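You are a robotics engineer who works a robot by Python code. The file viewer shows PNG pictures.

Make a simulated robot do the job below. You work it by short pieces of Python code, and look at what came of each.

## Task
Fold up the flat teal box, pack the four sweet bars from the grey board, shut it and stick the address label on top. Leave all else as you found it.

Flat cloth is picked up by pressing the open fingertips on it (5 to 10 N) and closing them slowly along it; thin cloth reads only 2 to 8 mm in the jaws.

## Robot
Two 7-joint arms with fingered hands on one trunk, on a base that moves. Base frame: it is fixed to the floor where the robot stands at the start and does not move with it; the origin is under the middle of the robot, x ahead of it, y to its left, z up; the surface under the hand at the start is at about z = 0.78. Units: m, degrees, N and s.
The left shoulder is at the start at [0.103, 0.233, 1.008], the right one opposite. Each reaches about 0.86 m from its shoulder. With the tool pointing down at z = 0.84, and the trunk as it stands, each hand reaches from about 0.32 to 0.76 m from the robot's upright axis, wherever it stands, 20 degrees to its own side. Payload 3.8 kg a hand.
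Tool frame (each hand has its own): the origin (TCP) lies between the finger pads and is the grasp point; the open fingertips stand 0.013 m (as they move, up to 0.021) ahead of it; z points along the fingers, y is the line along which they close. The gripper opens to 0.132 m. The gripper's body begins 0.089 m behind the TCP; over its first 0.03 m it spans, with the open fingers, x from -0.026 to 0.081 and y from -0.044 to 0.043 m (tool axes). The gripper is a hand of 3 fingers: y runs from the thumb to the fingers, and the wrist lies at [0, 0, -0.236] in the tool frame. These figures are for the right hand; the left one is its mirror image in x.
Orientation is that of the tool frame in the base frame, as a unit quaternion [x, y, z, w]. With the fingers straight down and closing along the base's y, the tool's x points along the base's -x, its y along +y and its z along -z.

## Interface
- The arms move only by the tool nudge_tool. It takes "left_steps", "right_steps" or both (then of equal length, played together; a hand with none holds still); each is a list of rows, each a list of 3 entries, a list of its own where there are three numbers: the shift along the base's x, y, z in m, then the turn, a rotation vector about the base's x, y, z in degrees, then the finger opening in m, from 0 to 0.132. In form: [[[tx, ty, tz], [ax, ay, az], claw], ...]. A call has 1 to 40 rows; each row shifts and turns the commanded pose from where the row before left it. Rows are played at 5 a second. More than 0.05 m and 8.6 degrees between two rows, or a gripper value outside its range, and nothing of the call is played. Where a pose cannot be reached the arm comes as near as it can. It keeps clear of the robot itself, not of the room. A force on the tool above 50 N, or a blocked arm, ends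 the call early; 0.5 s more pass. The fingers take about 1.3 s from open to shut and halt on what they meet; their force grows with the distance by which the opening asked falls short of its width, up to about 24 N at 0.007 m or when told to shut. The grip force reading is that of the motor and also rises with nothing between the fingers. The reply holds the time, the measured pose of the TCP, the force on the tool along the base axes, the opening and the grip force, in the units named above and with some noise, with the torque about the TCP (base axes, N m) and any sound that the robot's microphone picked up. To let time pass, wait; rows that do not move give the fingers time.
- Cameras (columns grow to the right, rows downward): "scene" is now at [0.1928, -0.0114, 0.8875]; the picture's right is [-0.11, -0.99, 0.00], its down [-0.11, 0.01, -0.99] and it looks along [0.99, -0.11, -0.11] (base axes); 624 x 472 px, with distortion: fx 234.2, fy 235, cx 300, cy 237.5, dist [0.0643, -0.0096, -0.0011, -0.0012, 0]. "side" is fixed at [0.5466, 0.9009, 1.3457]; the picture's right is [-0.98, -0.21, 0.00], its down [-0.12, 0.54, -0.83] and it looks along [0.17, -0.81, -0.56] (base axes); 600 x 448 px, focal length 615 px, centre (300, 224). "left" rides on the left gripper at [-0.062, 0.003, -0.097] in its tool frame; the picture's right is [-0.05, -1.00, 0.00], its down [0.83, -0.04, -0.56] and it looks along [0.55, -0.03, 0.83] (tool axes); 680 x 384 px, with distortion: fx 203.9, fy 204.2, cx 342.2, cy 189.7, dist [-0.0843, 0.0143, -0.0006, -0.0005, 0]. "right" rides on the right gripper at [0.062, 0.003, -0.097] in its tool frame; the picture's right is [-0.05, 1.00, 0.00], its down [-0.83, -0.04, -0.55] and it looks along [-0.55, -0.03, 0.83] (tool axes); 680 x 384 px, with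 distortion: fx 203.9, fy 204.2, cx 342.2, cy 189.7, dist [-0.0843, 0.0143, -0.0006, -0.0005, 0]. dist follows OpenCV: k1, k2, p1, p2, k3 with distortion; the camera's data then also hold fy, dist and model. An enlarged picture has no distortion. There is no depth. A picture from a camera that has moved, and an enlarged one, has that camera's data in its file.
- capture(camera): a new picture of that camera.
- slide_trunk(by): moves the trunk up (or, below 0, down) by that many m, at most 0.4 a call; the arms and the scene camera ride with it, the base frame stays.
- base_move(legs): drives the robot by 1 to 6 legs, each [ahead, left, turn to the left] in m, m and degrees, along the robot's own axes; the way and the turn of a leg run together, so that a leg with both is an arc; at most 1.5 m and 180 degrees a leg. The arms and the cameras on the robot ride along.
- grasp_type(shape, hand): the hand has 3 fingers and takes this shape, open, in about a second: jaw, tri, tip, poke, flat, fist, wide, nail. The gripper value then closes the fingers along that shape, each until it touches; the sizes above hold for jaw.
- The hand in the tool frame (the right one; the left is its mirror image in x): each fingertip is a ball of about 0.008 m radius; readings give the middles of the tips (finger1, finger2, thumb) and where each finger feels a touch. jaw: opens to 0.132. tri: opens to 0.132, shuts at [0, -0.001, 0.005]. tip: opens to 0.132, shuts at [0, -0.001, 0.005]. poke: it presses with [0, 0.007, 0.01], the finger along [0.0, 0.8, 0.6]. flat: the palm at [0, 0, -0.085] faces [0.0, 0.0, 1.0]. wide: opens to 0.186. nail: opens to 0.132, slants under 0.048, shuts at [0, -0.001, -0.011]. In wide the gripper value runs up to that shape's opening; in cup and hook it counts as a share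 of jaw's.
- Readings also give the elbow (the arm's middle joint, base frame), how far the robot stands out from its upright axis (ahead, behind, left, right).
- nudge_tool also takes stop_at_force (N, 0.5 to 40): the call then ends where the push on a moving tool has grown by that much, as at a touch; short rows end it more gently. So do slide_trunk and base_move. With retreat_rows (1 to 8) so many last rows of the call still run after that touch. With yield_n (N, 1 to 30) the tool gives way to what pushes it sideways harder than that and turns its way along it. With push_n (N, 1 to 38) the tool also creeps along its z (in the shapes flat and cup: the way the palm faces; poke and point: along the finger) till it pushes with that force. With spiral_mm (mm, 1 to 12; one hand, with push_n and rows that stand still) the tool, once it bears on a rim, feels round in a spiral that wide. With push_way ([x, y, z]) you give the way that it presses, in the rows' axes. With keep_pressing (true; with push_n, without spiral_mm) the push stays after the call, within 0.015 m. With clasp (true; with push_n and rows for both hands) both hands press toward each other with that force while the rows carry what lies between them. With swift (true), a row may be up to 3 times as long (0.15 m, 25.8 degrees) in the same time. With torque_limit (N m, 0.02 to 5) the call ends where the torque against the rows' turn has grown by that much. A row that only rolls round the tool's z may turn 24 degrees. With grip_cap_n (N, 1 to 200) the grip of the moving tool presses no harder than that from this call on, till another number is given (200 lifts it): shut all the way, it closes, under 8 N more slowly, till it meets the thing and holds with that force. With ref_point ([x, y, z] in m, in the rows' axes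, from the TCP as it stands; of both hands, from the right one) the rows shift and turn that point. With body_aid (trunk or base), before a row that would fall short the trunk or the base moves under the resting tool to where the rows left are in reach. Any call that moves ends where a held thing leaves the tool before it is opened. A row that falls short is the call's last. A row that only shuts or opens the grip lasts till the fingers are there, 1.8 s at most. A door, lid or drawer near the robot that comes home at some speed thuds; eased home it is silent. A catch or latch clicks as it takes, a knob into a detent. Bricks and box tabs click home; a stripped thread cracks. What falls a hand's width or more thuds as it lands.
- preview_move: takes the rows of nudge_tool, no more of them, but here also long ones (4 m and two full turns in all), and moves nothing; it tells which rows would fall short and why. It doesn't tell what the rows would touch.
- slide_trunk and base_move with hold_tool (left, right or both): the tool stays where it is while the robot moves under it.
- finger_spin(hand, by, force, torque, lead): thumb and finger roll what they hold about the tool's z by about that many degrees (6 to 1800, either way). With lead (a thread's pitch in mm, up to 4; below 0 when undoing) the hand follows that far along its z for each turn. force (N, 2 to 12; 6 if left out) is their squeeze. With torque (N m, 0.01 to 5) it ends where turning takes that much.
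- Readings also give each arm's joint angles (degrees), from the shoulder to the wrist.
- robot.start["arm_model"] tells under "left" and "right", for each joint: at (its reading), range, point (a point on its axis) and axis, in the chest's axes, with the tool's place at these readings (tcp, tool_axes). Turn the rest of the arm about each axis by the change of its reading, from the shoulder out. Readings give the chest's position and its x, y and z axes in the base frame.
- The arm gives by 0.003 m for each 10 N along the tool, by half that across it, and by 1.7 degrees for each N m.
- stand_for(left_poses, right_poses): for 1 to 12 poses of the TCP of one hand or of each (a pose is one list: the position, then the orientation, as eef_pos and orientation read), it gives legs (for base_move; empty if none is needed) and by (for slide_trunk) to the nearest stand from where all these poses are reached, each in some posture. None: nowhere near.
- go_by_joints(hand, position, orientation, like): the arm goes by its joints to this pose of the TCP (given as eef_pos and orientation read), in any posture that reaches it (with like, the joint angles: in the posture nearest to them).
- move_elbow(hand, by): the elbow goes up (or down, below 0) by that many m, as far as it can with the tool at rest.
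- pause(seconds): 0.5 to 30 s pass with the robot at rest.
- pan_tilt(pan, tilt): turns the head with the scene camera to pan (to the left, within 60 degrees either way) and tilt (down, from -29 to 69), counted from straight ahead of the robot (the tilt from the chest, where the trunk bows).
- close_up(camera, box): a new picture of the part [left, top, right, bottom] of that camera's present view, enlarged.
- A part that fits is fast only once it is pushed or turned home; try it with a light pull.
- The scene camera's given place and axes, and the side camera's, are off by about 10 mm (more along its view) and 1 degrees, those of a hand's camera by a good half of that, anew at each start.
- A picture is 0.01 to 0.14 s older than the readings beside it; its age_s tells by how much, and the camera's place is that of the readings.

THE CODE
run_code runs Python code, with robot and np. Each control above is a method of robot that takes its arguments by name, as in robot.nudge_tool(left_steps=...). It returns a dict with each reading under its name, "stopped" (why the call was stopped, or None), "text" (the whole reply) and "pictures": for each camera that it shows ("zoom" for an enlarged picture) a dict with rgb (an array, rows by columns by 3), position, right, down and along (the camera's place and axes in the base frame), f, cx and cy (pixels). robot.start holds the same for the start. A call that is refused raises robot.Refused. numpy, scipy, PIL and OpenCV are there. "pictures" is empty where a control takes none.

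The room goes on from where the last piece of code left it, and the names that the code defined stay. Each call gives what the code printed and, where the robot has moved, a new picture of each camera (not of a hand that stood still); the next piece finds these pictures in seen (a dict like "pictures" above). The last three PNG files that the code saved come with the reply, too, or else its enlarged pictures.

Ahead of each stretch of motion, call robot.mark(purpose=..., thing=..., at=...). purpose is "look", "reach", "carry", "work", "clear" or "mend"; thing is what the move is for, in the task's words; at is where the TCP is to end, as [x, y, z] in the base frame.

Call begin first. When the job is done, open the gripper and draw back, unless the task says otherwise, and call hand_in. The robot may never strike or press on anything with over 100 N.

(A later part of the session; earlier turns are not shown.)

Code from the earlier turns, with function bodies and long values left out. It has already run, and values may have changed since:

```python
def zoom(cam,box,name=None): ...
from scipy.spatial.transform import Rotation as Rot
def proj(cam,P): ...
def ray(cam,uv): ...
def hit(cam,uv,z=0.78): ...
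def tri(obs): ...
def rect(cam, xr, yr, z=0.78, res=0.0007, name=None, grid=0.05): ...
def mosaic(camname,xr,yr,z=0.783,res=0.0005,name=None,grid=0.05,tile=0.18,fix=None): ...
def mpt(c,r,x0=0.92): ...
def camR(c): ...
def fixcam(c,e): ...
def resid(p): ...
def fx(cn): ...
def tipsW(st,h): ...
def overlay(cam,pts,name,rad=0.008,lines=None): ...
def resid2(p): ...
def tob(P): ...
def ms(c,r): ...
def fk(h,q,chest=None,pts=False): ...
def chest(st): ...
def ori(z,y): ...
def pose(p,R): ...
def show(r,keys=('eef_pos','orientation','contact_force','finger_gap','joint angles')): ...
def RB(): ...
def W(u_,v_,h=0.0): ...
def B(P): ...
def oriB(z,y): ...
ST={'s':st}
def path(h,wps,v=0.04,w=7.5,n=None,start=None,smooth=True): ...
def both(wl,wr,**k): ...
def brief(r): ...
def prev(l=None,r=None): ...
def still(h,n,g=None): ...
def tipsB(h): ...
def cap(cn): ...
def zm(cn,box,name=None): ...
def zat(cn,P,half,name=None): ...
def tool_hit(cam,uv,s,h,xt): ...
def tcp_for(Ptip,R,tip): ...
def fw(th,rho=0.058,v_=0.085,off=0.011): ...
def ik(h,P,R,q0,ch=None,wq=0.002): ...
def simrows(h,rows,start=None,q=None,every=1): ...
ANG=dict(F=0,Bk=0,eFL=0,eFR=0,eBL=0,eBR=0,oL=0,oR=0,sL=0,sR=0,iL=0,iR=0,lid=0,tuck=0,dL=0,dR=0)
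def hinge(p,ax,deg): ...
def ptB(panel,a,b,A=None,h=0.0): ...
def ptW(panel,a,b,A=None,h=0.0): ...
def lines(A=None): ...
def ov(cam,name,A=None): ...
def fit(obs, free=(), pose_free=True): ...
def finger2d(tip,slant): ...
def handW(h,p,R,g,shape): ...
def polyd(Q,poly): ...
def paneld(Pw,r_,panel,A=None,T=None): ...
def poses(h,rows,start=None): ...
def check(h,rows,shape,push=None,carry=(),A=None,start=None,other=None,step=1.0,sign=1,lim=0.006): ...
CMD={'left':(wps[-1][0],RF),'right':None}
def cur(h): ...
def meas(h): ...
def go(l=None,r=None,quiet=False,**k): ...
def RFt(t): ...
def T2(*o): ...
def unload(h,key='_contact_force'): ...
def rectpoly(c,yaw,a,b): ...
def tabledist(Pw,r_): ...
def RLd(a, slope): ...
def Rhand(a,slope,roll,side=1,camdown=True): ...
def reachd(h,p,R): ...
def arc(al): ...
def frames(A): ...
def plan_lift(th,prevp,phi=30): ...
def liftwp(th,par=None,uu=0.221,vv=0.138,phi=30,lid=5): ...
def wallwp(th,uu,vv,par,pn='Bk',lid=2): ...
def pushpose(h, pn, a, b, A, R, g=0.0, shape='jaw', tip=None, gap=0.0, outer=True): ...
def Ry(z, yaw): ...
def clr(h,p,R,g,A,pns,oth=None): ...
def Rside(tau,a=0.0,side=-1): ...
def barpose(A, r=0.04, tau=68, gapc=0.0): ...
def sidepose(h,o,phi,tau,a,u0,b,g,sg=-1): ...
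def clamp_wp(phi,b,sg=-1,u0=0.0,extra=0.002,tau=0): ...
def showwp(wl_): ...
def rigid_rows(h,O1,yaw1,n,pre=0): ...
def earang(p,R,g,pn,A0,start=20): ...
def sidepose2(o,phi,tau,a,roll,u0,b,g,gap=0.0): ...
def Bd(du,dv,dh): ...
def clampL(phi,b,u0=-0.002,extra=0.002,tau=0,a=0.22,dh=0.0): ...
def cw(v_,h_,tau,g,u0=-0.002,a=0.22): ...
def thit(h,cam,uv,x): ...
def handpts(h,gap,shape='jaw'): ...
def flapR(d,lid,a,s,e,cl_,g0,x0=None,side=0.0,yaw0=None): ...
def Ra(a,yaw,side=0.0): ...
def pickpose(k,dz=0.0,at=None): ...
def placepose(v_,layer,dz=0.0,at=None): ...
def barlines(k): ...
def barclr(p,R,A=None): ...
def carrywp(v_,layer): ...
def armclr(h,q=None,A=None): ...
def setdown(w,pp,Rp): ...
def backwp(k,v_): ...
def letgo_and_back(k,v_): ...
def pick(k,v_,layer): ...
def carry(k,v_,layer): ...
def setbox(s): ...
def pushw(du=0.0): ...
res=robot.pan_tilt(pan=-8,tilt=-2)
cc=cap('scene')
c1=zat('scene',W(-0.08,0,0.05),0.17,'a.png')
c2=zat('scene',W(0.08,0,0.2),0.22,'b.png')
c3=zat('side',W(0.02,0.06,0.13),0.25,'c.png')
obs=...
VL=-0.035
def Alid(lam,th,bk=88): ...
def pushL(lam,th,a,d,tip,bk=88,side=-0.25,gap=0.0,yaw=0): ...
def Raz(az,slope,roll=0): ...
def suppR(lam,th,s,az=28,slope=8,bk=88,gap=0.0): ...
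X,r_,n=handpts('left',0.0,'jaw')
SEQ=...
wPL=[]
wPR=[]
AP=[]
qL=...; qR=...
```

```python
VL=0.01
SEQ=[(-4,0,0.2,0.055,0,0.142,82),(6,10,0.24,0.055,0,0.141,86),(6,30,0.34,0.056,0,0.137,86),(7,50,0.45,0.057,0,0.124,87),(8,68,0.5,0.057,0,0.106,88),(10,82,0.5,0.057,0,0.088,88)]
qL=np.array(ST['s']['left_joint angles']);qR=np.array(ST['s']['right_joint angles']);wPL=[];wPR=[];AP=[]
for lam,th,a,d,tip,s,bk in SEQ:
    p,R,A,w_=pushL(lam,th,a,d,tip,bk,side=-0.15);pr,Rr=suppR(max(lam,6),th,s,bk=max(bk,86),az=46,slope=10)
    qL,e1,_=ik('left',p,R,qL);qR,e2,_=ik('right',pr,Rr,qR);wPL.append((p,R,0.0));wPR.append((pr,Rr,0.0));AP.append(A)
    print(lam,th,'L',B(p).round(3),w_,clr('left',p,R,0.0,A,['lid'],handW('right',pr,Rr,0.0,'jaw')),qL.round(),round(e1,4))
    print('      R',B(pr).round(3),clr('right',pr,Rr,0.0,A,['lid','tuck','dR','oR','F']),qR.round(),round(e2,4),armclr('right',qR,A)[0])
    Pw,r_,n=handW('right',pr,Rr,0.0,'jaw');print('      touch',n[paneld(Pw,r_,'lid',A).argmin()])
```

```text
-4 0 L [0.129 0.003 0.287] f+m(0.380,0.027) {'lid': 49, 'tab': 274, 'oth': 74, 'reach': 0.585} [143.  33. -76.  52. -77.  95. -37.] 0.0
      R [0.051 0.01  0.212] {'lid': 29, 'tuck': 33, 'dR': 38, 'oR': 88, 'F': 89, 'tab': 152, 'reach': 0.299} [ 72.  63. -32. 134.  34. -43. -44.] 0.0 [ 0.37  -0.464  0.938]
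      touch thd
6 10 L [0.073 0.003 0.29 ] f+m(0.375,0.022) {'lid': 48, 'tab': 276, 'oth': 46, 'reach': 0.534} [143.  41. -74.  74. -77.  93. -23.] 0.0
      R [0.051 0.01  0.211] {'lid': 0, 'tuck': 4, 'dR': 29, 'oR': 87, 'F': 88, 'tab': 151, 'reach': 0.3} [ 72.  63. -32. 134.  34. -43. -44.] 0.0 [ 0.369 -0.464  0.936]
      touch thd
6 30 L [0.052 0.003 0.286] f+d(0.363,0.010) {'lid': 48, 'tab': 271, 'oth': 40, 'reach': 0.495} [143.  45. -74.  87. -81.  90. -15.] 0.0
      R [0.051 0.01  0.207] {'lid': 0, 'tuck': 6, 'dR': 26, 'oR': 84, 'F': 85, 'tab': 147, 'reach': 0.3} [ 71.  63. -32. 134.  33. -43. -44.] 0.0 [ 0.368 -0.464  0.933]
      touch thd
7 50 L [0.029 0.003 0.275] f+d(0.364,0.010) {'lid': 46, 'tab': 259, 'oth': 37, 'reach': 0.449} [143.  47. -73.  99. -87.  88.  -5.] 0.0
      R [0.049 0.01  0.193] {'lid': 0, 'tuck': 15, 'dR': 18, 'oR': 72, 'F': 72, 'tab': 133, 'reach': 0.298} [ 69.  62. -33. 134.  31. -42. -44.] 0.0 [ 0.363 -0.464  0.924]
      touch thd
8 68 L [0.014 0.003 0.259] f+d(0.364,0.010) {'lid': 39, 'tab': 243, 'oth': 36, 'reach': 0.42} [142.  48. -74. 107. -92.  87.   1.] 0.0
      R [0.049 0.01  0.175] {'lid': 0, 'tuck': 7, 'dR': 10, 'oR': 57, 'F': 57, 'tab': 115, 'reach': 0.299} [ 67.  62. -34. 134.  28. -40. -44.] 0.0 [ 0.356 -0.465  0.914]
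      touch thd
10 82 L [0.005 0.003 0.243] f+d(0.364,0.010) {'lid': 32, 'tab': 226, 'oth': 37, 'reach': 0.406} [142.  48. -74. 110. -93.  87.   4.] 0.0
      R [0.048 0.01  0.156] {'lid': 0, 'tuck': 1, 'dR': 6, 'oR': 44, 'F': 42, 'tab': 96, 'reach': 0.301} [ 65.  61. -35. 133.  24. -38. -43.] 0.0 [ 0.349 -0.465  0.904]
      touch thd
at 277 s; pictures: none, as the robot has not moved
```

```python
cs=cap('side');cc=cap('scene')
n2=np.cross(ray(cc,(305,138)),ray(cc,(478,143)))
for uv in [(2,92),(130,27),(170,5)]:
    d=ray(cs,uv);t=((cc['position']-cs['position'])@n2)/(d@n2);print((cs['position']+t*d).round(3))
CMD['left']=None;CMD['right']=None
wL=[(W(0.048,0.028,0.085),Ra(0.52,4),0.066,0.03),(W(0.04,0.014,0.19),Ra(0.45,2,-0.06),0.02,0.048),(W(0.05,0.005,0.30),Ra(0.34,0,-0.13),0.0,0.048),(W(0.095,0.003,0.326),Ra(0.25,0,-0.15),0.0,0.035)]
wR=[(W(-0.015,-0.205,0.15),Ra(0.5,5,0.42),0.0,0.03),(W(-0.035,-0.12,0.2),Raz(46,22),0.0,0.04),(W(-0.015,-0.06,0.212),Raz(46,12),0.0,0.03)]
l,r=both(wL,wR);print(len(l))
A=dict(ANG)
for (p,R,g),(pr,Rr,gr) in zip(poses('left',l),poses('right',r)):
    print(B(p).round(3),clr('left',p,R,g,A,['lid','tuck','dL','Bk'],handW('right',pr,Rr,0.0,'jaw')),B(pr).round(3),clr('right',pr,Rr,0.0,A,['dR','oR']))
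simrows('left',l,every=3);simrows('right',r,every=3)
```

```text
[0.861 0.52  1.168]
[0.844 0.336 1.167]
[0.837 0.248 1.167]
10
[0.054 0.03  0.065] {'lid': 17, 'tuck': 40, 'dL': 20, 'Bk': 15, 'tab': 48, 'oth': 161, 'reach': 0.404} [-0.001 -0.217  0.132] {'dR': 77, 'oR': 92, 'tab': 119, 'reach': 0.323}
[0.047 0.028 0.089] {'lid': 23, 'tuck': 35, 'dL': 23, 'Bk': 26, 'tab': 72, 'oth': 151, 'reach': 0.403} [-0.015 -0.205  0.15 ] {'dR': 75, 'oR': 93, 'tab': 137, 'reach': 0.305}
[0.044 0.023 0.121] {'lid': 28, 'tuck': 36, 'dL': 30, 'Bk': 51, 'tab': 104, 'oth': 138, 'reach': 0.407} [-0.021 -0.193  0.162] {'dR': 68, 'oR': 93, 'tab': 148, 'reach': 0.287}
[0.041 0.018 0.159] {'lid': 32, 'tuck': 39, 'dL': 40, 'Bk': 85, 'tab': 142, 'oth': 128, 'reach': 0.418} [-0.026 -0.18   0.172] {'dR': 63, 'oR': 94, 'tab': 157, 'reach': 0.272}
[0.04  0.013 0.195] {'lid': 35, 'tuck': 45, 'dL': 54, 'Bk': 118, 'tab': 179, 'oth': 123, 'reach': 0.432} [-0.03  -0.166  0.181] {'dR': 60, 'oR': 96, 'tab': 165, 'reach': 0.259}
[0.041 0.01  0.235] {'lid': 36, 'tuck': 36, 'dL': 79, 'Bk': 154, 'tab': 219, 'oth': 126, 'reach': 0.454} [-0.033 -0.151  0.188] {'dR': 58, 'oR': 99, 'tab': 171, 'reach': 0.249}
[0.045 0.007 0.273] {'lid': 54, 'tuck': 37, 'dL': 105, 'Bk': 190, 'tab': 258, 'oth': 137, 'reach': 0.48} [-0.035 -0.135  0.195] {'dR': 54, 'oR': 103, 'tab': 169, 'reach': 0.241}
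[0.05  0.005 0.3  ] {'lid': 73, 'tuck': 34, 'dL': 123, 'Bk': 216, 'tab': 286, 'oth': 141, 'reach': 0.502} [-0.035 -0.115  0.201] {'dR': 51, 'oR': 109, 'tab': 165, 'reach': 0.235}
[0.067 0.004 0.317] {'lid': 83, 'tuck': 25, 'dL': 131, 'Bk': 229, 'tab': 302, 'oth': 136, 'reach': 0.531} [-0.027 -0.09   0.207] {'dR': 47, 'oR': 104, 'tab': 161, 'reach': 0.231}
[0.095 0.003 0.326] {'lid': 85, 'tuck': 22, 'dL': 133, 'Bk': 237, 'tab': 312, 'oth': 134, 'reach': 0.566} [-0.015 -0.06   0.212] {'dR': 39, 'oR': 86, 'tab': 156, 'reach': 0.234}
1 [ 124.   42.  -85.  110. -116.   85.   14.] 0.0 0.0 [0.48 0.29 1.1 ] [ 0.49 -0.01  1.05]
4 [ 132.   45.  -78.  107. -101.   88.    5.] 0.0 0.0 [0.47 0.29 1.15] [ 0.49 -0.01  1.15]
7 [141.  44. -71.  91. -86.  93. -10.] 0.0 0.0 [0.45 0.28 1.2 ] [ 0.52 -0.    1.27]
10 [145.  37. -70.  62. -79.  98. -30.] 0.0 0.0 [0.45 0.23 1.21] [0.6  0.   1.34]
1 [ 62. 102. -20. 128.  95. -58. -50.] 0.0 0.0 [ 0.25 -0.54  1.1 ] [ 0.46 -0.33  1.11]
4 [ 58. 125. -27. 139. 105. -20. -62.] 0.0 0.0 [ 0.18 -0.52  1.2 ] [ 0.4  -0.34  1.11]
7 [ 41. 136. -20. 144. -68. -12.  96.] 0.0002 0.0 [ 0.19 -0.48  1.25] [ 0.38 -0.32  1.08]
10 [  7. 139.  12. 143. -44. -35.  70.] 0.0 0.0 [ 0.27 -0.45  1.25] [ 0.39 -0.26  1.04]
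at 277 s; pictures: none, as the robot has not moved
```

```python
wR=[(W(-0.018,-0.17,0.135),Raz(55,58,-38)*Rot.identity(),0.0,0.03),(W(-0.025,-0.09,0.165),Raz(68,42,-25),0.0,0.04),(W(-0.002,-0.02,0.195),Raz(62,24,-10),0.0,0.035)]
for w_ in wR: print((RB().inv()*w_[1]).apply([[0,0,1],[0,1,0]]).round(2).tolist())
p0,R0_,g0=cur('right');print((RB().inv()*R0_).apply([[0,0,1],[0,1,0]]).round(2).tolist())
for ro in (-60,-30,0,30,60): print(ro,np.degrees((Raz(55,58,ro)*R0_.inv()).magnitude()).round())
```

```text
[[0.3, 0.43, -0.85], [-0.94, 0.02, -0.33]]
[[0.28, 0.69, -0.67], [-0.95, 0.08, -0.31]]
[[0.43, 0.81, -0.41], [-0.9, 0.4, -0.16]]
[[0.41, 0.23, -0.88], [-0.25, 0.96, 0.14]]
-60 100.0
-30 70.0
0 41.0
30 16.0
60 25.0
at 277 s; pictures: none, as the robot has not moved
```

```python
wR=[(W(-0.014,-0.175,0.13),Raz(55,57,26),0.0,0.03),(W(-0.022,-0.095,0.162),Raz(66,42,20),0.0,0.04),(W(0.0,-0.025,0.192),Raz(62,25,10),0.0,0.035)]
l,r=both(wL,wR);print(len(l))
for (p,R,g),(pr,Rr,gr) in zip(poses('left',l),poses('right',r)):
    print(B(p).round(3),clr('left',p,R,g,A,['lid'],handW('right',pr,Rr,0.0,'jaw')),B(pr).round(3),clr('right',pr,Rr,0.0,A,['dR','oR','F']))
wL2=[(W(0.128,0.003,0.32),Ra(0.21,0,-0.15),0.0,0.025),(wPL[0][0]+RB().apply([0.006,0,0.002]),wPL[0][1],0.0,0.018)]
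wR2=[(wPR[1][0]+RB().apply([-0.02,-0.012,-0.003]),Raz(51,14,3),0.0,0.02),(wPR[1][0],wPR[1][1],0.0,0.012)]
l2=path('left',wL2,start=poses('left',l)[-1],n=5);r2=path('right',wR2,start=poses('right',r)[-1],n=5)
l3=path('left',wPL[1:5],start=poses('left',l2,poses('left',l)[-1])[-1],n=12);r3=path('right',wPR[1:5],start=poses('right',r2,poses('right',r)[-1])[-1],n=12)
simrows('right',r+r2,every=3)
prev(l+l2+l3,r+r2+r3)
```

```text
9
[0.053 0.029 0.068] {'lid': 17, 'tab': 51, 'oth': 147, 'reach': 0.403} [ 0.004 -0.211  0.116] {'dR': 67, 'oR': 81, 'F': 104, 'tab': 103, 'reach': 0.34}
[0.046 0.027 0.095] {'lid': 24, 'tab': 79, 'oth': 130, 'reach': 0.403} [-0.008 -0.192  0.123] {'dR': 60, 'oR': 68, 'F': 92, 'tab': 110, 'reach': 0.337}
[0.043 0.022 0.133] {'lid': 29, 'tab': 117, 'oth': 116, 'reach': 0.41} [-0.015 -0.172  0.131] {'dR': 47, 'oR': 59, 'F': 81, 'tab': 118, 'reach': 0.338}
[0.04  0.016 0.175] {'lid': 34, 'tab': 159, 'oth': 106, 'reach': 0.424} [-0.018 -0.149  0.14 ] {'dR': 38, 'oR': 55, 'F': 75, 'tab': 127, 'reach': 0.331}
[0.041 0.011 0.217] {'lid': 36, 'tab': 201, 'oth': 106, 'reach': 0.444} [-0.021 -0.124  0.15 ] {'dR': 37, 'oR': 61, 'F': 78, 'tab': 136, 'reach': 0.327}
[0.044 0.008 0.261] {'lid': 46, 'tab': 246, 'oth': 120, 'reach': 0.471} [-0.022 -0.099  0.161] {'dR': 32, 'oR': 75, 'F': 85, 'tab': 146, 'reach': 0.327}
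[0.049 0.005 0.296] {'lid': 70, 'tab': 281, 'oth': 126, 'reach': 0.498} [-0.019 -0.074  0.171] {'dR': 24, 'oR': 94, 'F': 95, 'tab': 155, 'reach': 0.316}
[0.064 0.004 0.315] {'lid': 82, 'tab': 301, 'oth': 125, 'reach': 0.528} [-0.011 -0.05   0.181] {'dR': 21, 'oR': 98, 'F': 100, 'tab': 165, 'reach': 0.31}
[0.095 0.003 0.326] {'lid': 85, 'tab': 312, 'oth': 129, 'reach': 0.566} [ 0.    -0.025  0.192] {'dR': 29, 'oR': 91, 'F': 93, 'tab': 166, 'reach': 0.31}
1 [ 65.  92. -21. 125.  92. -70. -56.] 0.0 0.0 [ 0.28 -0.54  1.05] [ 0.48 -0.32  1.1 ]
4 [ 66.  91. -20. 127. 103. -62. -70.] 0.0 0.0 [ 0.28 -0.54  1.05] [ 0.47 -0.31  1.11]
7 [ 69.  84. -22. 130.  99. -51. -76.] 0.0 0.0 [ 0.31 -0.53  1.02] [ 0.46 -0.28  1.1 ]
10 [ 71.  73. -26. 133.  71. -41. -63.] 0.0 0.0 [ 0.34 -0.5   0.98] [ 0.46 -0.24  1.07]
13 [ 71.  64. -29. 134.  41. -43. -48.] 0.0 0.0 [ 0.36 -0.47  0.94] [ 0.45 -0.2   1.04]
14 [ 71.  62. -30. 134.  35. -44. -46.] 0.0 0.0 [ 0.37 -0.46  0.93] [ 0.45 -0.19  1.03]
26 every row is in reach
left fingertips at the last pose, as now bent (base frame): [[0.59, 0.014, 1.038], [0.569, 0.014, 1.026], [0.574, -0.082, 1.045]]
right fingertips at the last pose, as now bent (base frame): [[0.607, -0.023, 0.945], [0.611, -0.02, 0.968], [0.61, -0.024, 0.957]]
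at 277 s; pictures: scene, side
```

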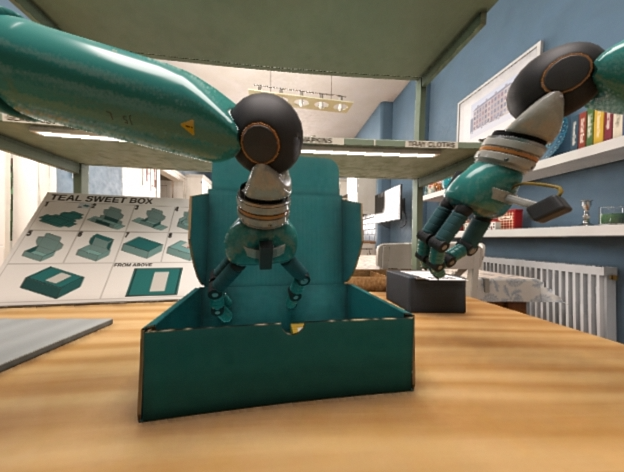

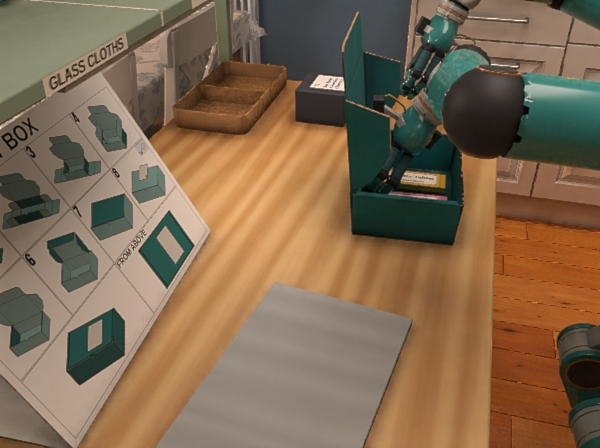

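```python
robot.mark(purpose='reach',thing='tuck flap of the lid',at=list(map(float,wPL[0][0])))
go(l=l,r=r,grip_cap_n=24)
c2=zat('scene',W(0.08,0,0.2),0.22,'b.png');ov(c2,'b.png')
c3=zat('side',W(0.04,0.04,0.2),0.25,'c.png');ov(c3,'c.png')
cl=cap('left');ov(cl,'l.png')
```

```text
left B [0.0969 0.0016 0.3247] z [ 0.25 -0.15 -0.96] y [ 0.04  0.99 -0.14] F [-0.3, -0.7, 0.2] gap 0.0 gf 24.5 q [142.  36. -67.  62. -83.  99. -29.]
right B [-0.0011 -0.0241  0.1902] z [ 0.42  0.8  -0.42] y [-0.83  0.53  0.16] F [-0.6, 0.4, -0.7] gap 0.0 gf 23.9 q [ 65.  69. -18. 131.  81. -49. -73.]
t 280.3 stopped None ["left joints allow a turn about the tool's z of: [140.0, -200.0]", "right joints allow a turn about the tool's z of: [250.0, -100.0]"]
at 280 s; pictures: scene, right, left, side, b.png, c.png, l.png
```

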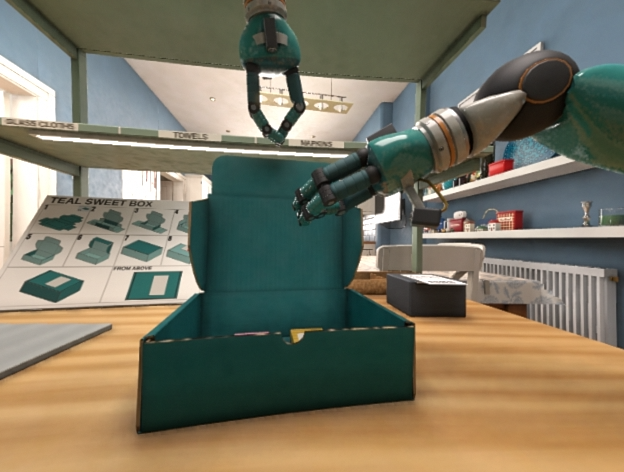

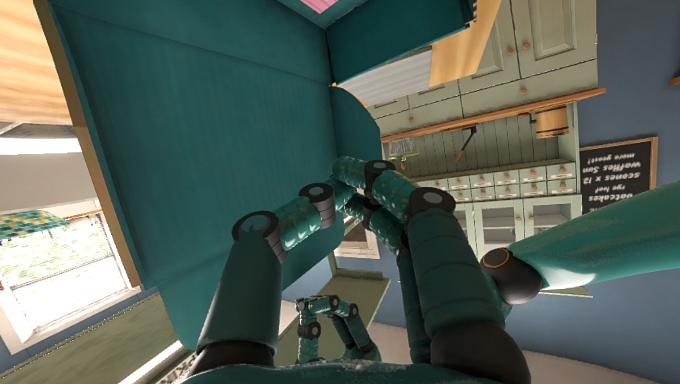

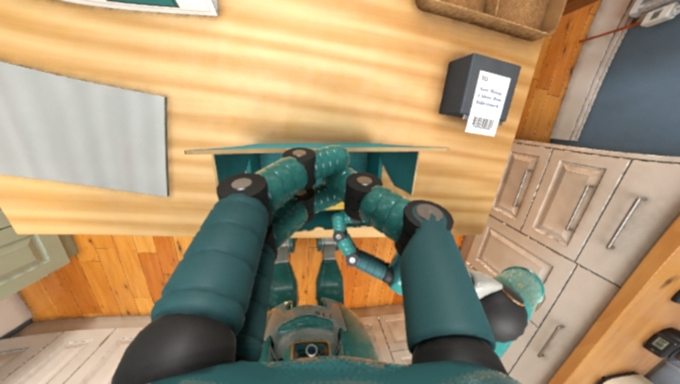

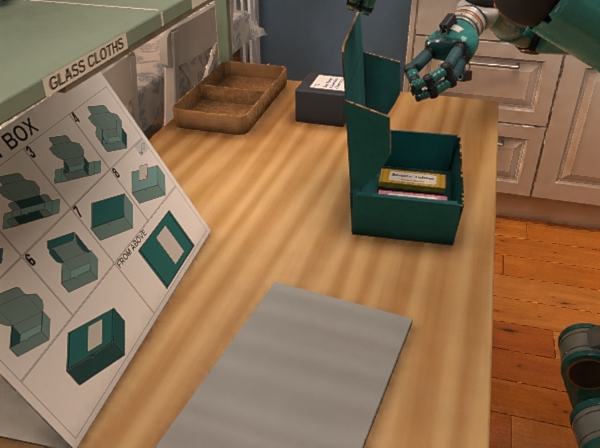

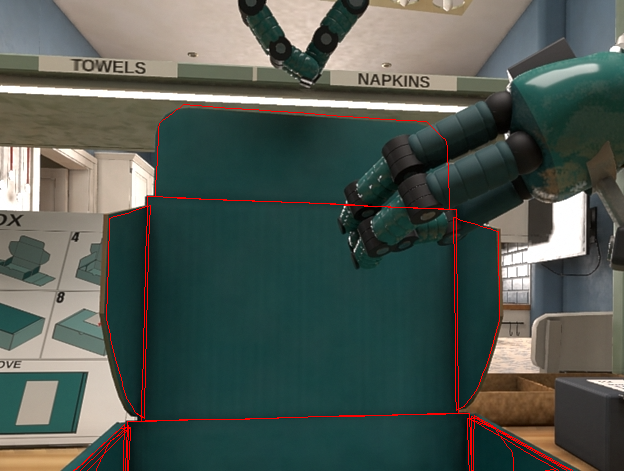

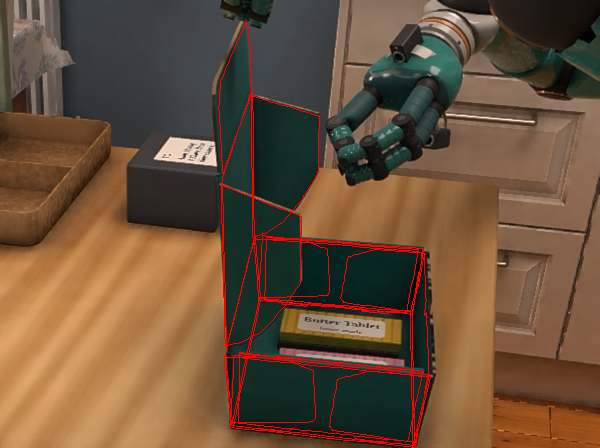

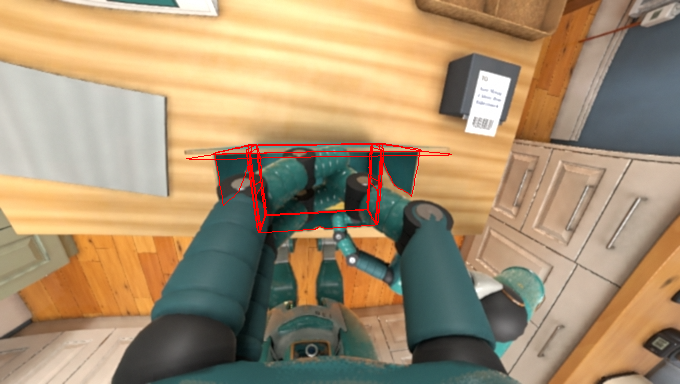

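```python
wL2=[(W(0.133,0.003,0.321),Ra(0.21,0,-0.15),0.0,0.025),(wPL[0][0]+RB().apply([0.011,0,0.001]),wPL[0][1],0.0,0.018)]
l2=path('left',wL2,n=5);r2=path('right',wR2,n=5)
go(l=l2,r=r2,quiet=True)
robot.mark(purpose='work',thing='tuck flap of the lid (fold it)',at=list(map(float,wPL[3][0])))
def seg(h,wps,ns):
    rows=[];st=cur(h)
    for w_,n_ in zip(wps,ns):
        r_=path(h,[w_],start=st,n=n_);assert len(r_)==n_;st=poses(h,r_,st)[-1];rows+=r_
    return rows
l3=seg('left',wPL[1:4],[4,3,3]);r3=seg('right',wPR[1:4],[4,3,3])
go(l=l3,r=r3)
c2=zat('scene',W(0.05,0,0.2),0.2,'b.png');ov(c2,'b.png',AP[3])
c3=zat('side',W(0.04,0.04,0.18),0.25,'c.png');ov(c3,'c.png',AP[3])
```

```text
right off target by [-3.8 -0.3 -0. ]
left B [0.0296 0.0026 0.2752] z [ 0.46 -0.15 -0.88] y [ 0.06  0.99 -0.14] F [4.4, 0.0, 3.0] gap 0.0 gf 23.7 q [138.  46. -68. 100. -91.  91.  -4.]
right B [0.0456 0.0097 0.1932] z [ 0.68  0.71 -0.17] y [-0.72  0.69  0.  ] F [-6.1, 0.3, 1.6] gap 0.0 gf 5.3 q [ 61.  52. -23. 134.  36. -47. -58.]
t 284.7 stopped None ['right_touch: [-, -, [-0.0017, -0.003, 0.0053]]', "left joints allow a turn about the tool's z of: [160.0, -170.0]", "right joints allow a turn about the tool's z of: [220.0, -230.0]"]
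at 285 s; pictures: scene, right, left, side, b.png, c.png
```

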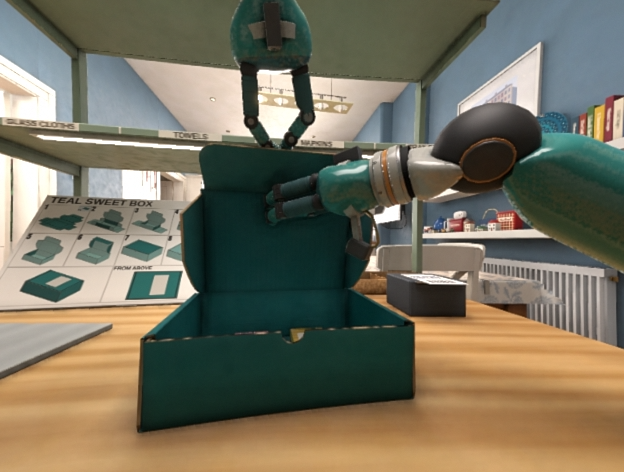

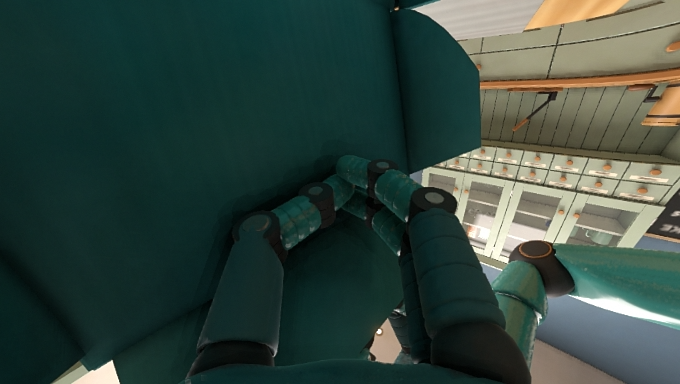

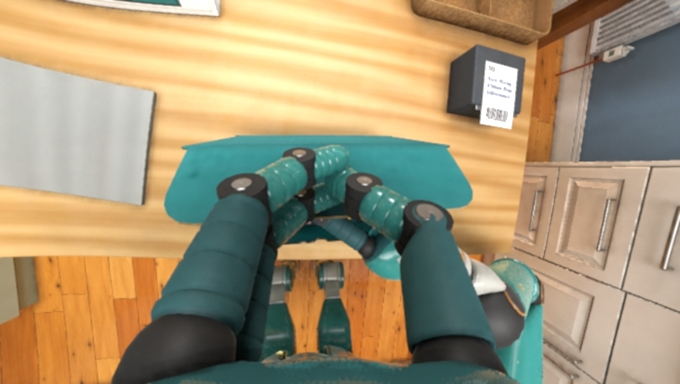

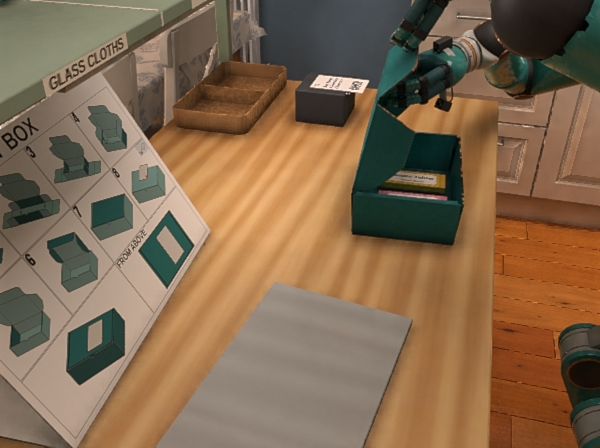

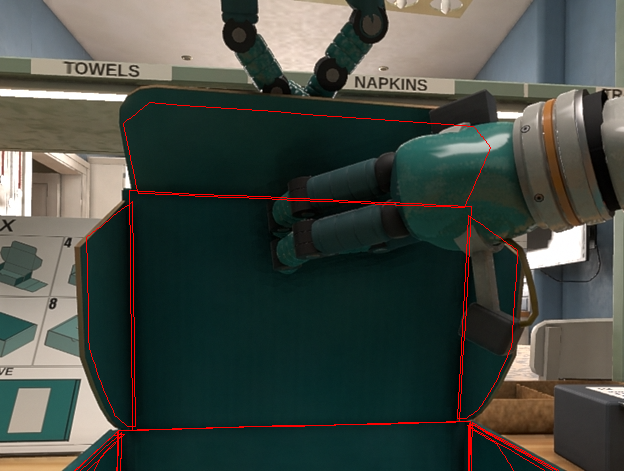

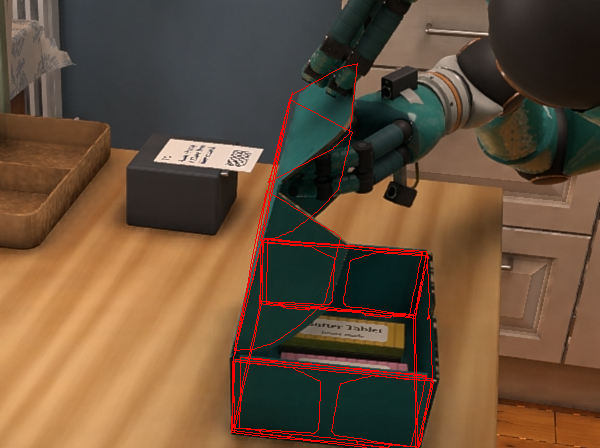

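```python
c2=zat('scene',W(0.05,0,0.2),0.2,'b.png')
c3=zat('side',W(0.04,0.08,0.18),0.16,'c.png')
print(tipsB('left'),tipsB('right'))
```

```text
[[0.0426 0.0045 0.2771]
 [0.0207 0.0041 0.2674]
 [0.0299 0.0011 0.2731]] [[0.045  0.0146 0.1807]
 [0.047  0.018  0.2046]
 [0.048  0.0099 0.1927]]
at 285 s; pictures: b.png, c.png
```

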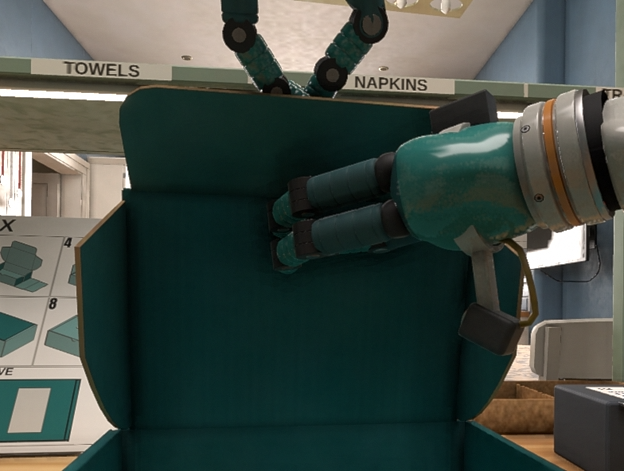

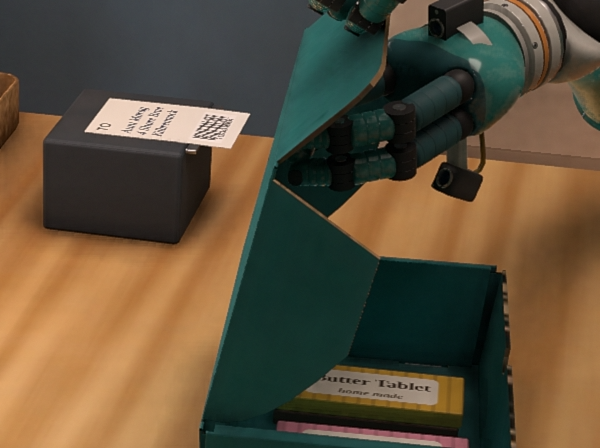

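```python
ANG.update(AP[3])
obs=[(c3,(379,260),'dL',0.278,0.176,-0.0015),(c3,(275,180),'dL',0.3004,0.112,-0.0015),(c3,(279,163),'tuck',0.3085,0.107,-0.0015),(c3,(385,62),'tuck',0.3747,0.09,-0.0015),(c3,(348,355),'dL',0.2205,0.176,-0.0015),(c2,(77,244),'dL',0.278,0.176,-0.0015),(c2,(123,201),'dL',0.3004,0.112,-0.0015),(c2,(146,87),'tuck',0.3747,0.09,-0.0015),(c2,(82,355),'dL',0.2205,0.176,-0.0015),(c2,(122,189),'lid',0.3066,0.112),(c3,(203,421),'Bk',0.153,0.1205,-0.0015)]
fit(obs,free=['lid','dL','Bk','tuck'],pose_free=False)
ov(c2,'b.png');ov(c3,'c.png')
print('lam',ANG['Bk']+ANG['lid']-90,ptB('lid',0.3066,0),ptB('tuck',0.3747,0))
Pw,r_,n=handW('left',*meas('left'),'jaw');d=paneld(Pw,r_,'tuck');j=d.argmin();Tm=frames(ANG)['tuck'];print(n[j],d.min(),(B(Pw[j])-Tm[:3,3])@Tm[:3,:3])
Pw,r_,n=handW('right',*meas('right'),'jaw');print(paneld(Pw,r_,'lid').min())
```

```text
O [ 0.5608 -0.0349] yaw 1.02 {'lid': 13.6, 'dL': 81.0, 'Bk': 87.2, 'tuck': 34.0} res mm [0.9 1.1 0.3 2.6 0.3 0.9 1.7 3.4 0.9 1.6 4.3]
lam 10.82169921949962 [0.0522 0.     0.223 ] [0.0046 0.     0.2705]
f+d -0.0033454702856181018 [ 0.3581  0.0096 -0.0077]
-0.004781301339138894
at 285 s; pictures: b.png, c.png
```

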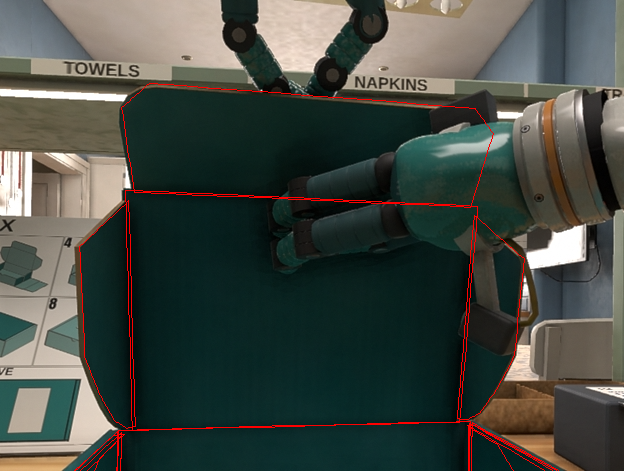

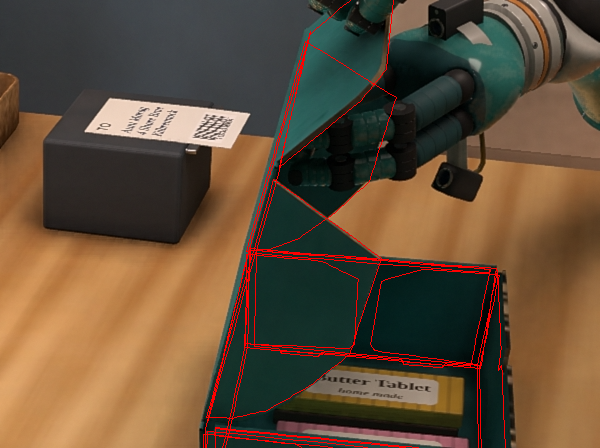

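```python
ANG['dL']=82;ANG['dR']=83
SEQ=[(11,34,0.45,0.052,0,0.124,87,46,10),(11,50,0.48,0.052,0,0.114,87,44,8),(11.5,68,0.5,0.052,0,0.098,87,41,5),(12,84,0.5,0.052,0,0.084,87,39,2)]
qL=np.array(ST['s']['left_joint angles']);qR=np.array(ST['s']['right_joint angles']);wPL=[];wPR=[];AP=[]
print(B(cur('left')[0]),B(cur('right')[0]))
for lam,th,a,d,tip,s,bk,az,sl_ in SEQ:
    p,R,A,w_=pushL(lam,th,a,d,tip,bk,side=-0.15,gap=-0.003);pr,Rr=suppR(lam,th,s,bk=bk,az=az,slope=sl_,gap=-0.007)
    qL,e1,_=ik('left',p,R,qL);qR,e2,_=ik('right',pr,Rr,qR);wPL.append((p,R,0.0));wPR.append((pr,Rr,0.0));AP.append(A)
    print(lam,th,'L',B(p).round(3),w_,clr('left',p,R,0.0,A,['lid'],handW('right',pr,Rr,0.0,'jaw')),qL.round(),round(e1,4))
    Pw,r_,n=handW('right',pr,Rr,0.0,'jaw')
    print('      R',B(pr).round(3),clr('right',pr,Rr,0.0,A,['lid','tuck','dR','oR','F']),n[paneld(Pw,r_,'dR',A).argmin()],n[paneld(Pw,r_,'tuck',A).argmin()],qR.round(),round(e2,4),armclr('right',qR,A)[0])
```

```text
[0.0294 0.0028 0.2748] [0.0494 0.01   0.1932]
11 34 L [0.029 0.003 0.276] f+d(0.359,0.010) {'lid': 44, 'tab': 260, 'oth': 39, 'reach': 0.446} [138.  46. -69. 100. -91.  91.  -5.] 0.0
      R [0.048 0.01  0.192] {'lid': -7, 'tuck': 12, 'dR': 18, 'oR': 71, 'F': 71, 'tab': 132, 'reach': 0.302} palm f-d [ 61.  52. -23. 133.  36. -48. -59.] 0.0 [ 0.348 -0.437  0.874]
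11 50 L [0.019 0.003 0.265] f+d(0.359,0.010) {'lid': 39, 'tab': 249, 'oth': 37, 'reach': 0.427} [138.  47. -69. 104. -93.  91.  -1.] 0.0
      R [0.05  0.01  0.182] {'lid': -7, 'tuck': 16, 'dR': 13, 'oR': 62, 'F': 59, 'tab': 118, 'reach': 0.3} palm box [ 59.  50. -25. 133.  29. -46. -56.] 0.0 [ 0.34  -0.434  0.861]
11.5 68 L [0.01  0.003 0.25 ] f+d(0.359,0.010) {'lid': 32, 'tab': 234, 'oth': 38, 'reach': 0.41} [137.  47. -69. 109. -95.  90.   2.] 0.0
      R [0.052 0.01  0.166] {'lid': -7, 'tuck': 14, 'dR': 13, 'oR': 53, 'F': 43, 'tab': 96, 'reach': 0.3} palm box [ 55.  48. -27. 133.  18. -43. -51.] 0.0 [ 0.326 -0.428  0.842]
12 84 L [0.006 0.003 0.235] f+d(0.359,0.010) {'lid': 25, 'tab': 219, 'oth': 39, 'reach': 0.401} [136.  47. -70. 111. -97.  89.   4.] 0.0
      R [0.054 0.01  0.152] {'lid': -7, 'tuck': 14, 'dR': 19, 'oR': 49, 'F': 34, 'tab': 76, 'reach': 0.305} palm box [ 52.  46. -29. 132.   8. -40. -47.] 0.0 [ 0.312 -0.422  0.826]
at 285 s; pictures: none, as the robot has not moved
```

```python
SEQ=[(11,50,0.48,0.052,0,0.114,87,44,10),(11.5,65,0.5,0.052,0,0.102,87,42,9),(12,78,0.5,0.052,0,0.088,87,40,8)]
qR=np.array(ST['s']['right_joint angles']);wPL=[];wPR=[];AP=[]
for lam,th,a,d,tip,s,bk,az,sl_ in SEQ:
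    p,R,A,w_=pushL(lam,th,a,d,tip,bk,side=-0.15,gap=-0.003);pr,Rr=suppR(lam,th,s,bk=bk,az=az,slope=sl_,gap=-0.007)
    qR,e2,_=ik('right',pr,Rr,qR);wPL.append((p,R,0.0));wPR.append((pr,Rr,0.0));AP.append(A)
    print(B(pr).round(3),clr('right',pr,Rr,0.0,A,['tuck','dR','oR','F']),armclr('right',qR,A)[0])
l3=seg('left',wPL,[2,2,2]);r3=seg('right',wPR,[2,2,2])
robot.mark(purpose='work',thing='tuck flap of the lid (fold it)',at=list(map(float,wPL[-1][0])))
res=go(l=l3,r=r3);print(res['right_elbow'])
c2=zat('scene',W(0.05,0,0.17),0.2,'b.png');ov(c2,'b.png',AP[-1])
c3=zat('side',W(0.03,0.08,0.15),0.2,'c.png');ov(c3,'c.png',AP[-1])
```

```text
[0.05  0.01  0.182] {'tuck': 13, 'dR': 15, 'oR': 65, 'F': 62, 'tab': 122, 'reach': 0.3} [ 0.345 -0.433  0.866]
[0.052 0.01  0.17 ] {'tuck': 6, 'dR': 12, 'oR': 57, 'F': 50, 'tab': 108, 'reach': 0.299} [ 0.338 -0.429  0.854]
[0.054 0.01  0.156] {'tuck': 5, 'dR': 14, 'oR': 50, 'F': 39, 'tab': 92, 'reach': 0.3} [ 0.33  -0.425  0.842]
left off target by [-1.3 -1.4  2.4]
right off target by [-4.3 -0.9  1.2]
left B [0.0049 0.0015 0.243 ] z [ 0.51 -0.15 -0.85] y [ 0.07  0.99 -0.14] F [1.7, -0.4, 4.2] gap 0.0 gf 24.2 q [137.  47. -70. 111. -96.  90.   4.]
right B [0.0494 0.0091 0.1574] z [ 0.76  0.64 -0.13] y [-0.65  0.76 -0.  ] F [-4.6, 0.8, 1.8] gap 0.0 gf 4.8 q [ 54.  45. -25. 134.  21. -48. -56.]
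t 286.3 stopped None ['right_touch: [-, [-0.0125, 0.0023, 0.0103], -]', "left joints allow a turn about the tool's z of: [170.0, -170.0]", "right joints allow a turn about the tool's z of: [160.0, -230.0]"]
[0.3255, -0.4178, 0.8261]
at 286 s; pictures: scene, right, left, side, b.png, c.png
```

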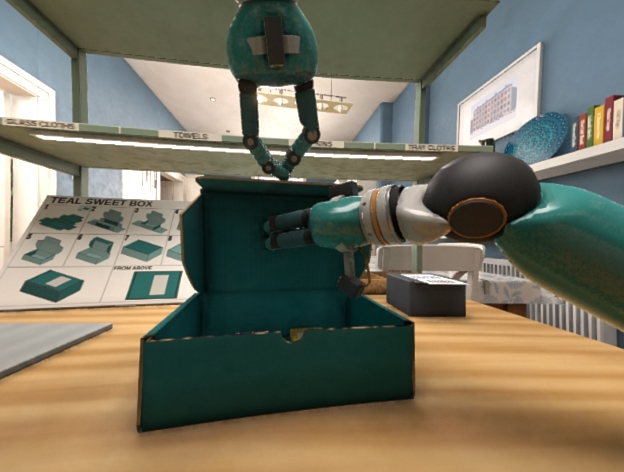

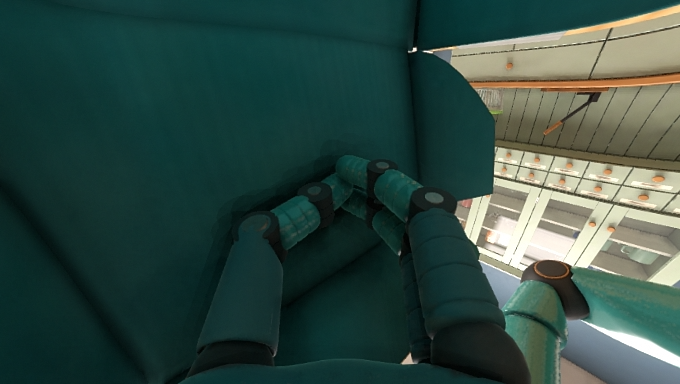

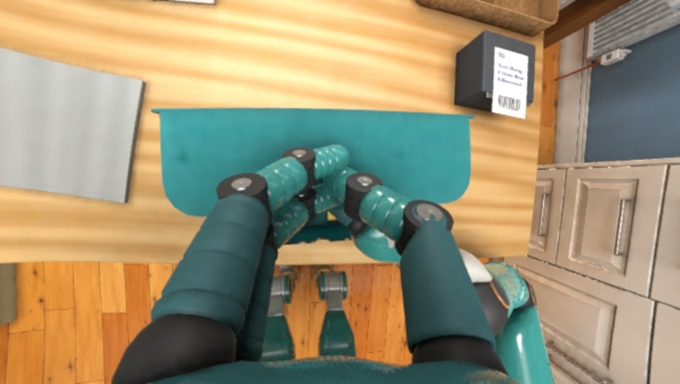

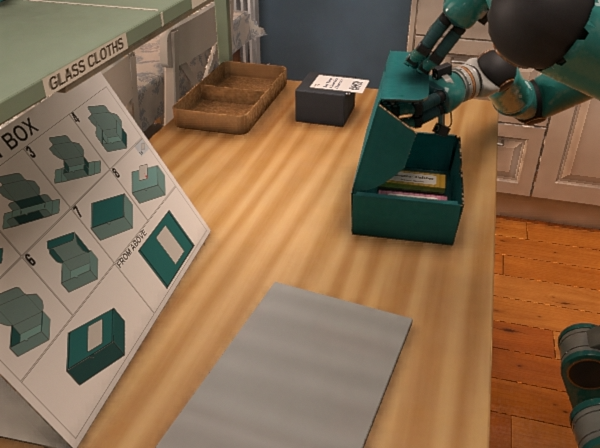

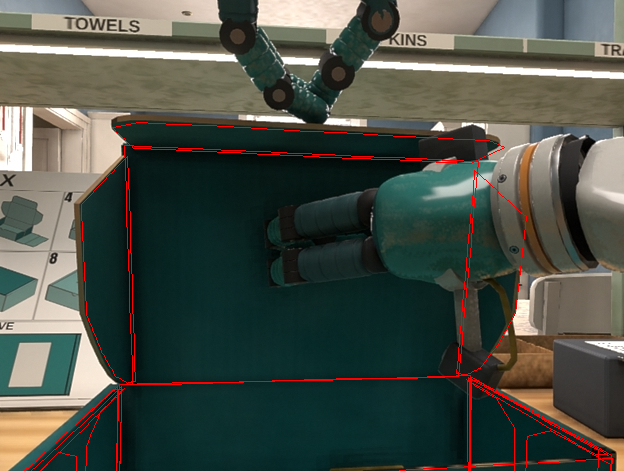

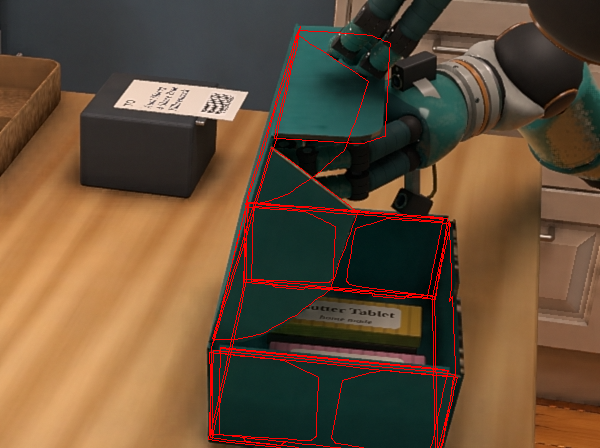

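```python
ANG.update(Bk=87,lid=15.5,tuck=75)
unload('right');print(B(cur('right')[0]))
wR=[(W(0.015,-0.018,0.152),Raz(51,13,4),0.0,0.025),(W(-0.035,-0.085,0.142),Raz(66,33,20),0.0,0.04),(W(-0.03,-0.175,0.128),Raz(76,48,45),0.0,0.045),(W(0.055,-0.19,0.088),Raz(82,44,72),0.0,0.045),(W(0.112,-0.15,0.058),Raz(86,36,88),0.0,0.035),(W(0.108,-0.078,0.05),Raz(88,33,90),0.0,0.03)]
r=path('right',wR);print(len(r))
q=np.array(ST['s']['right_joint angles']);othL=handW('left',*meas('left'),'jaw')
for p,R,g in poses('right',r):
    q,e1,e2=ik('right',p,R,q)
    print(B(p).round(3),clr('right',p,R,0.0,ANG,['lid','tuck','dR','oR','F','Bk'],othL),q.round(),armclr('right',q)[0])
```

```text
[0.0505 0.0093 0.1571]
17
[ 0.031 -0.005  0.154] {'lid': 15, 'tuck': 13, 'dR': 7, 'oR': 34, 'F': 29, 'Bk': 81, 'tab': 96, 'oth': 42, 'reach': 0.29} [ 52.  50. -20. 135.  35. -45. -62.] [ 0.309 -0.444  0.844]
[ 0.013 -0.02   0.152] {'lid': 30, 'tuck': 19, 'dR': 5, 'oR': 27, 'F': 28, 'Bk': 89, 'tab': 100, 'oth': 50, 'reach': 0.288} [ 49.  55. -16. 136.  51. -43. -69.] [ 0.296 -0.467  0.86 ]
[-0.005 -0.037  0.149] {'lid': 45, 'tuck': 31, 'dR': 2, 'oR': 37, 'F': 38, 'Bk': 99, 'tab': 110, 'oth': 61, 'reach': 0.283} [ 48.  59. -11. 137.  63. -49. -72.] [ 0.29  -0.483  0.877]
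[-0.022 -0.055  0.146] {'lid': 59, 'tuck': 45, 'dR': 2, 'oR': 56, 'F': 58, 'Bk': 110, 'tab': 121, 'oth': 77, 'reach': 0.284} [ 47.  62.  -6. 136.  75. -54. -75.] [ 0.284 -0.495  0.892]
[-0.033 -0.074  0.144] {'lid': 68, 'tuck': 55, 'dR': 6, 'oR': 68, 'F': 65, 'Bk': 116, 'tab': 128, 'oth': 94, 'reach': 0.295} [ 47.  64.  -2. 134.  86. -60. -78.] [ 0.282 -0.504  0.905]
[-0.035 -0.097  0.14 ] {'lid': 76, 'tuck': 54, 'dR': 15, 'oR': 58, 'F': 62, 'Bk': 116, 'tab': 126, 'oth': 107, 'reach': 0.313} [ 48.  66.   1. 130.  94. -66. -79.] [ 0.282 -0.508  0.915]
[-0.034 -0.128  0.137] {'lid': 86, 'tuck': 60, 'dR': 24, 'oR': 49, 'F': 60, 'Bk': 116, 'tab': 124, 'oth': 121, 'reach': 0.331} [ 47.  68.   4. 126.  99. -72. -78.] [ 0.278 -0.515  0.925]
[-0.033 -0.158  0.133] {'lid': 90, 'tuck': 71, 'dR': 31, 'oR': 54, 'F': 66, 'Bk': 119, 'tab': 121, 'oth': 139, 'reach': 0.353} [ 48.  69.   6. 122. 103. -79. -77.] [ 0.278 -0.518  0.933]
[-0.03  -0.175  0.128] {'lid': 95, 'tuck': 77, 'dR': 42, 'oR': 61, 'F': 73, 'Bk': 121, 'tab': 115, 'oth': 150, 'reach': 0.373} [ 50.  69.   4. 117. 104. -85. -75.] [ 0.287 -0.515  0.937]
[-0.014 -0.182  0.118] {'lid': 86, 'tuck': 79, 'dR': 42, 'oR': 59, 'F': 81, 'Bk': 105, 'tab': 105, 'oth': 159, 'reach': 0.395} [ 52.  68.   2. 112. 105. -86. -72.] [ 0.294 -0.51   0.932]
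[ 0.017 -0.187  0.105] {'lid': 71, 'tuck': 88, 'dR': 48, 'oR': 56, 'F': 100, 'Bk': 79, 'tab': 92, 'oth': 172, 'reach': 0.43} [ 56.  65.  -2. 104. 103. -87. -71.] [ 0.312 -0.496  0.924]
[ 0.049 -0.19   0.091] {'lid': 62, 'tuck': 99, 'dR': 55, 'oR': 52, 'F': 126, 'Bk': 59, 'tab': 68, 'oth': 188, 'reach': 0.466} [ 60.  61.  -5.  94. 102. -89. -69.] [ 0.333 -0.478  0.917]
[ 0.079 -0.183  0.076] {'lid': 54, 'tuck': 111, 'dR': 51, 'oR': 43, 'F': 149, 'Bk': 46, 'tab': 45, 'oth': 197, 'reach': 0.501} [ 65.  57.  -8.  85. 101. -90. -69.] [ 0.354 -0.457  0.91 ]
[ 0.107 -0.161  0.062] {'lid': 34, 'tuck': 117, 'dR': 34, 'oR': 24, 'F': 161, 'Bk': 26, 'tab': 28, 'oth': 200, 'reach': 0.53} [ 69.  52. -11.  76. 101. -89. -68.] [ 0.377 -0.43   0.904]
[ 0.112 -0.138  0.055] {'lid': 18, 'tuck': 115, 'dR': 18, 'oR': 13, 'F': 149, 'Bk': 11, 'tab': 30, 'oth': 192, 'reach': 0.535} [ 70.  49. -12.  74. 101. -87. -66.] [ 0.383 -0.417  0.897]
[ 0.112 -0.11   0.052] {'lid': 6, 'tuck': 108, 'dR': 8, 'oR': 13, 'F': 133, 'Bk': 6, 'tab': 32, 'oth': 178, 'reach': 0.532} [ 70.  47. -13.  75. 101. -85. -64.] [ 0.387 -0.406  0.89 ]
[ 0.108 -0.078  0.05 ] {'lid': 2, 'tuck': 94, 'dR': 10, 'oR': 16, 'F': 118, 'Bk': 2, 'tab': 29, 'oth': 162, 'reach': 0.527} [ 71.  44. -15.  77. 100. -83. -62.] [ 0.391 -0.394  0.883]
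at 286 s; pictures: none, as the robot has not moved
```

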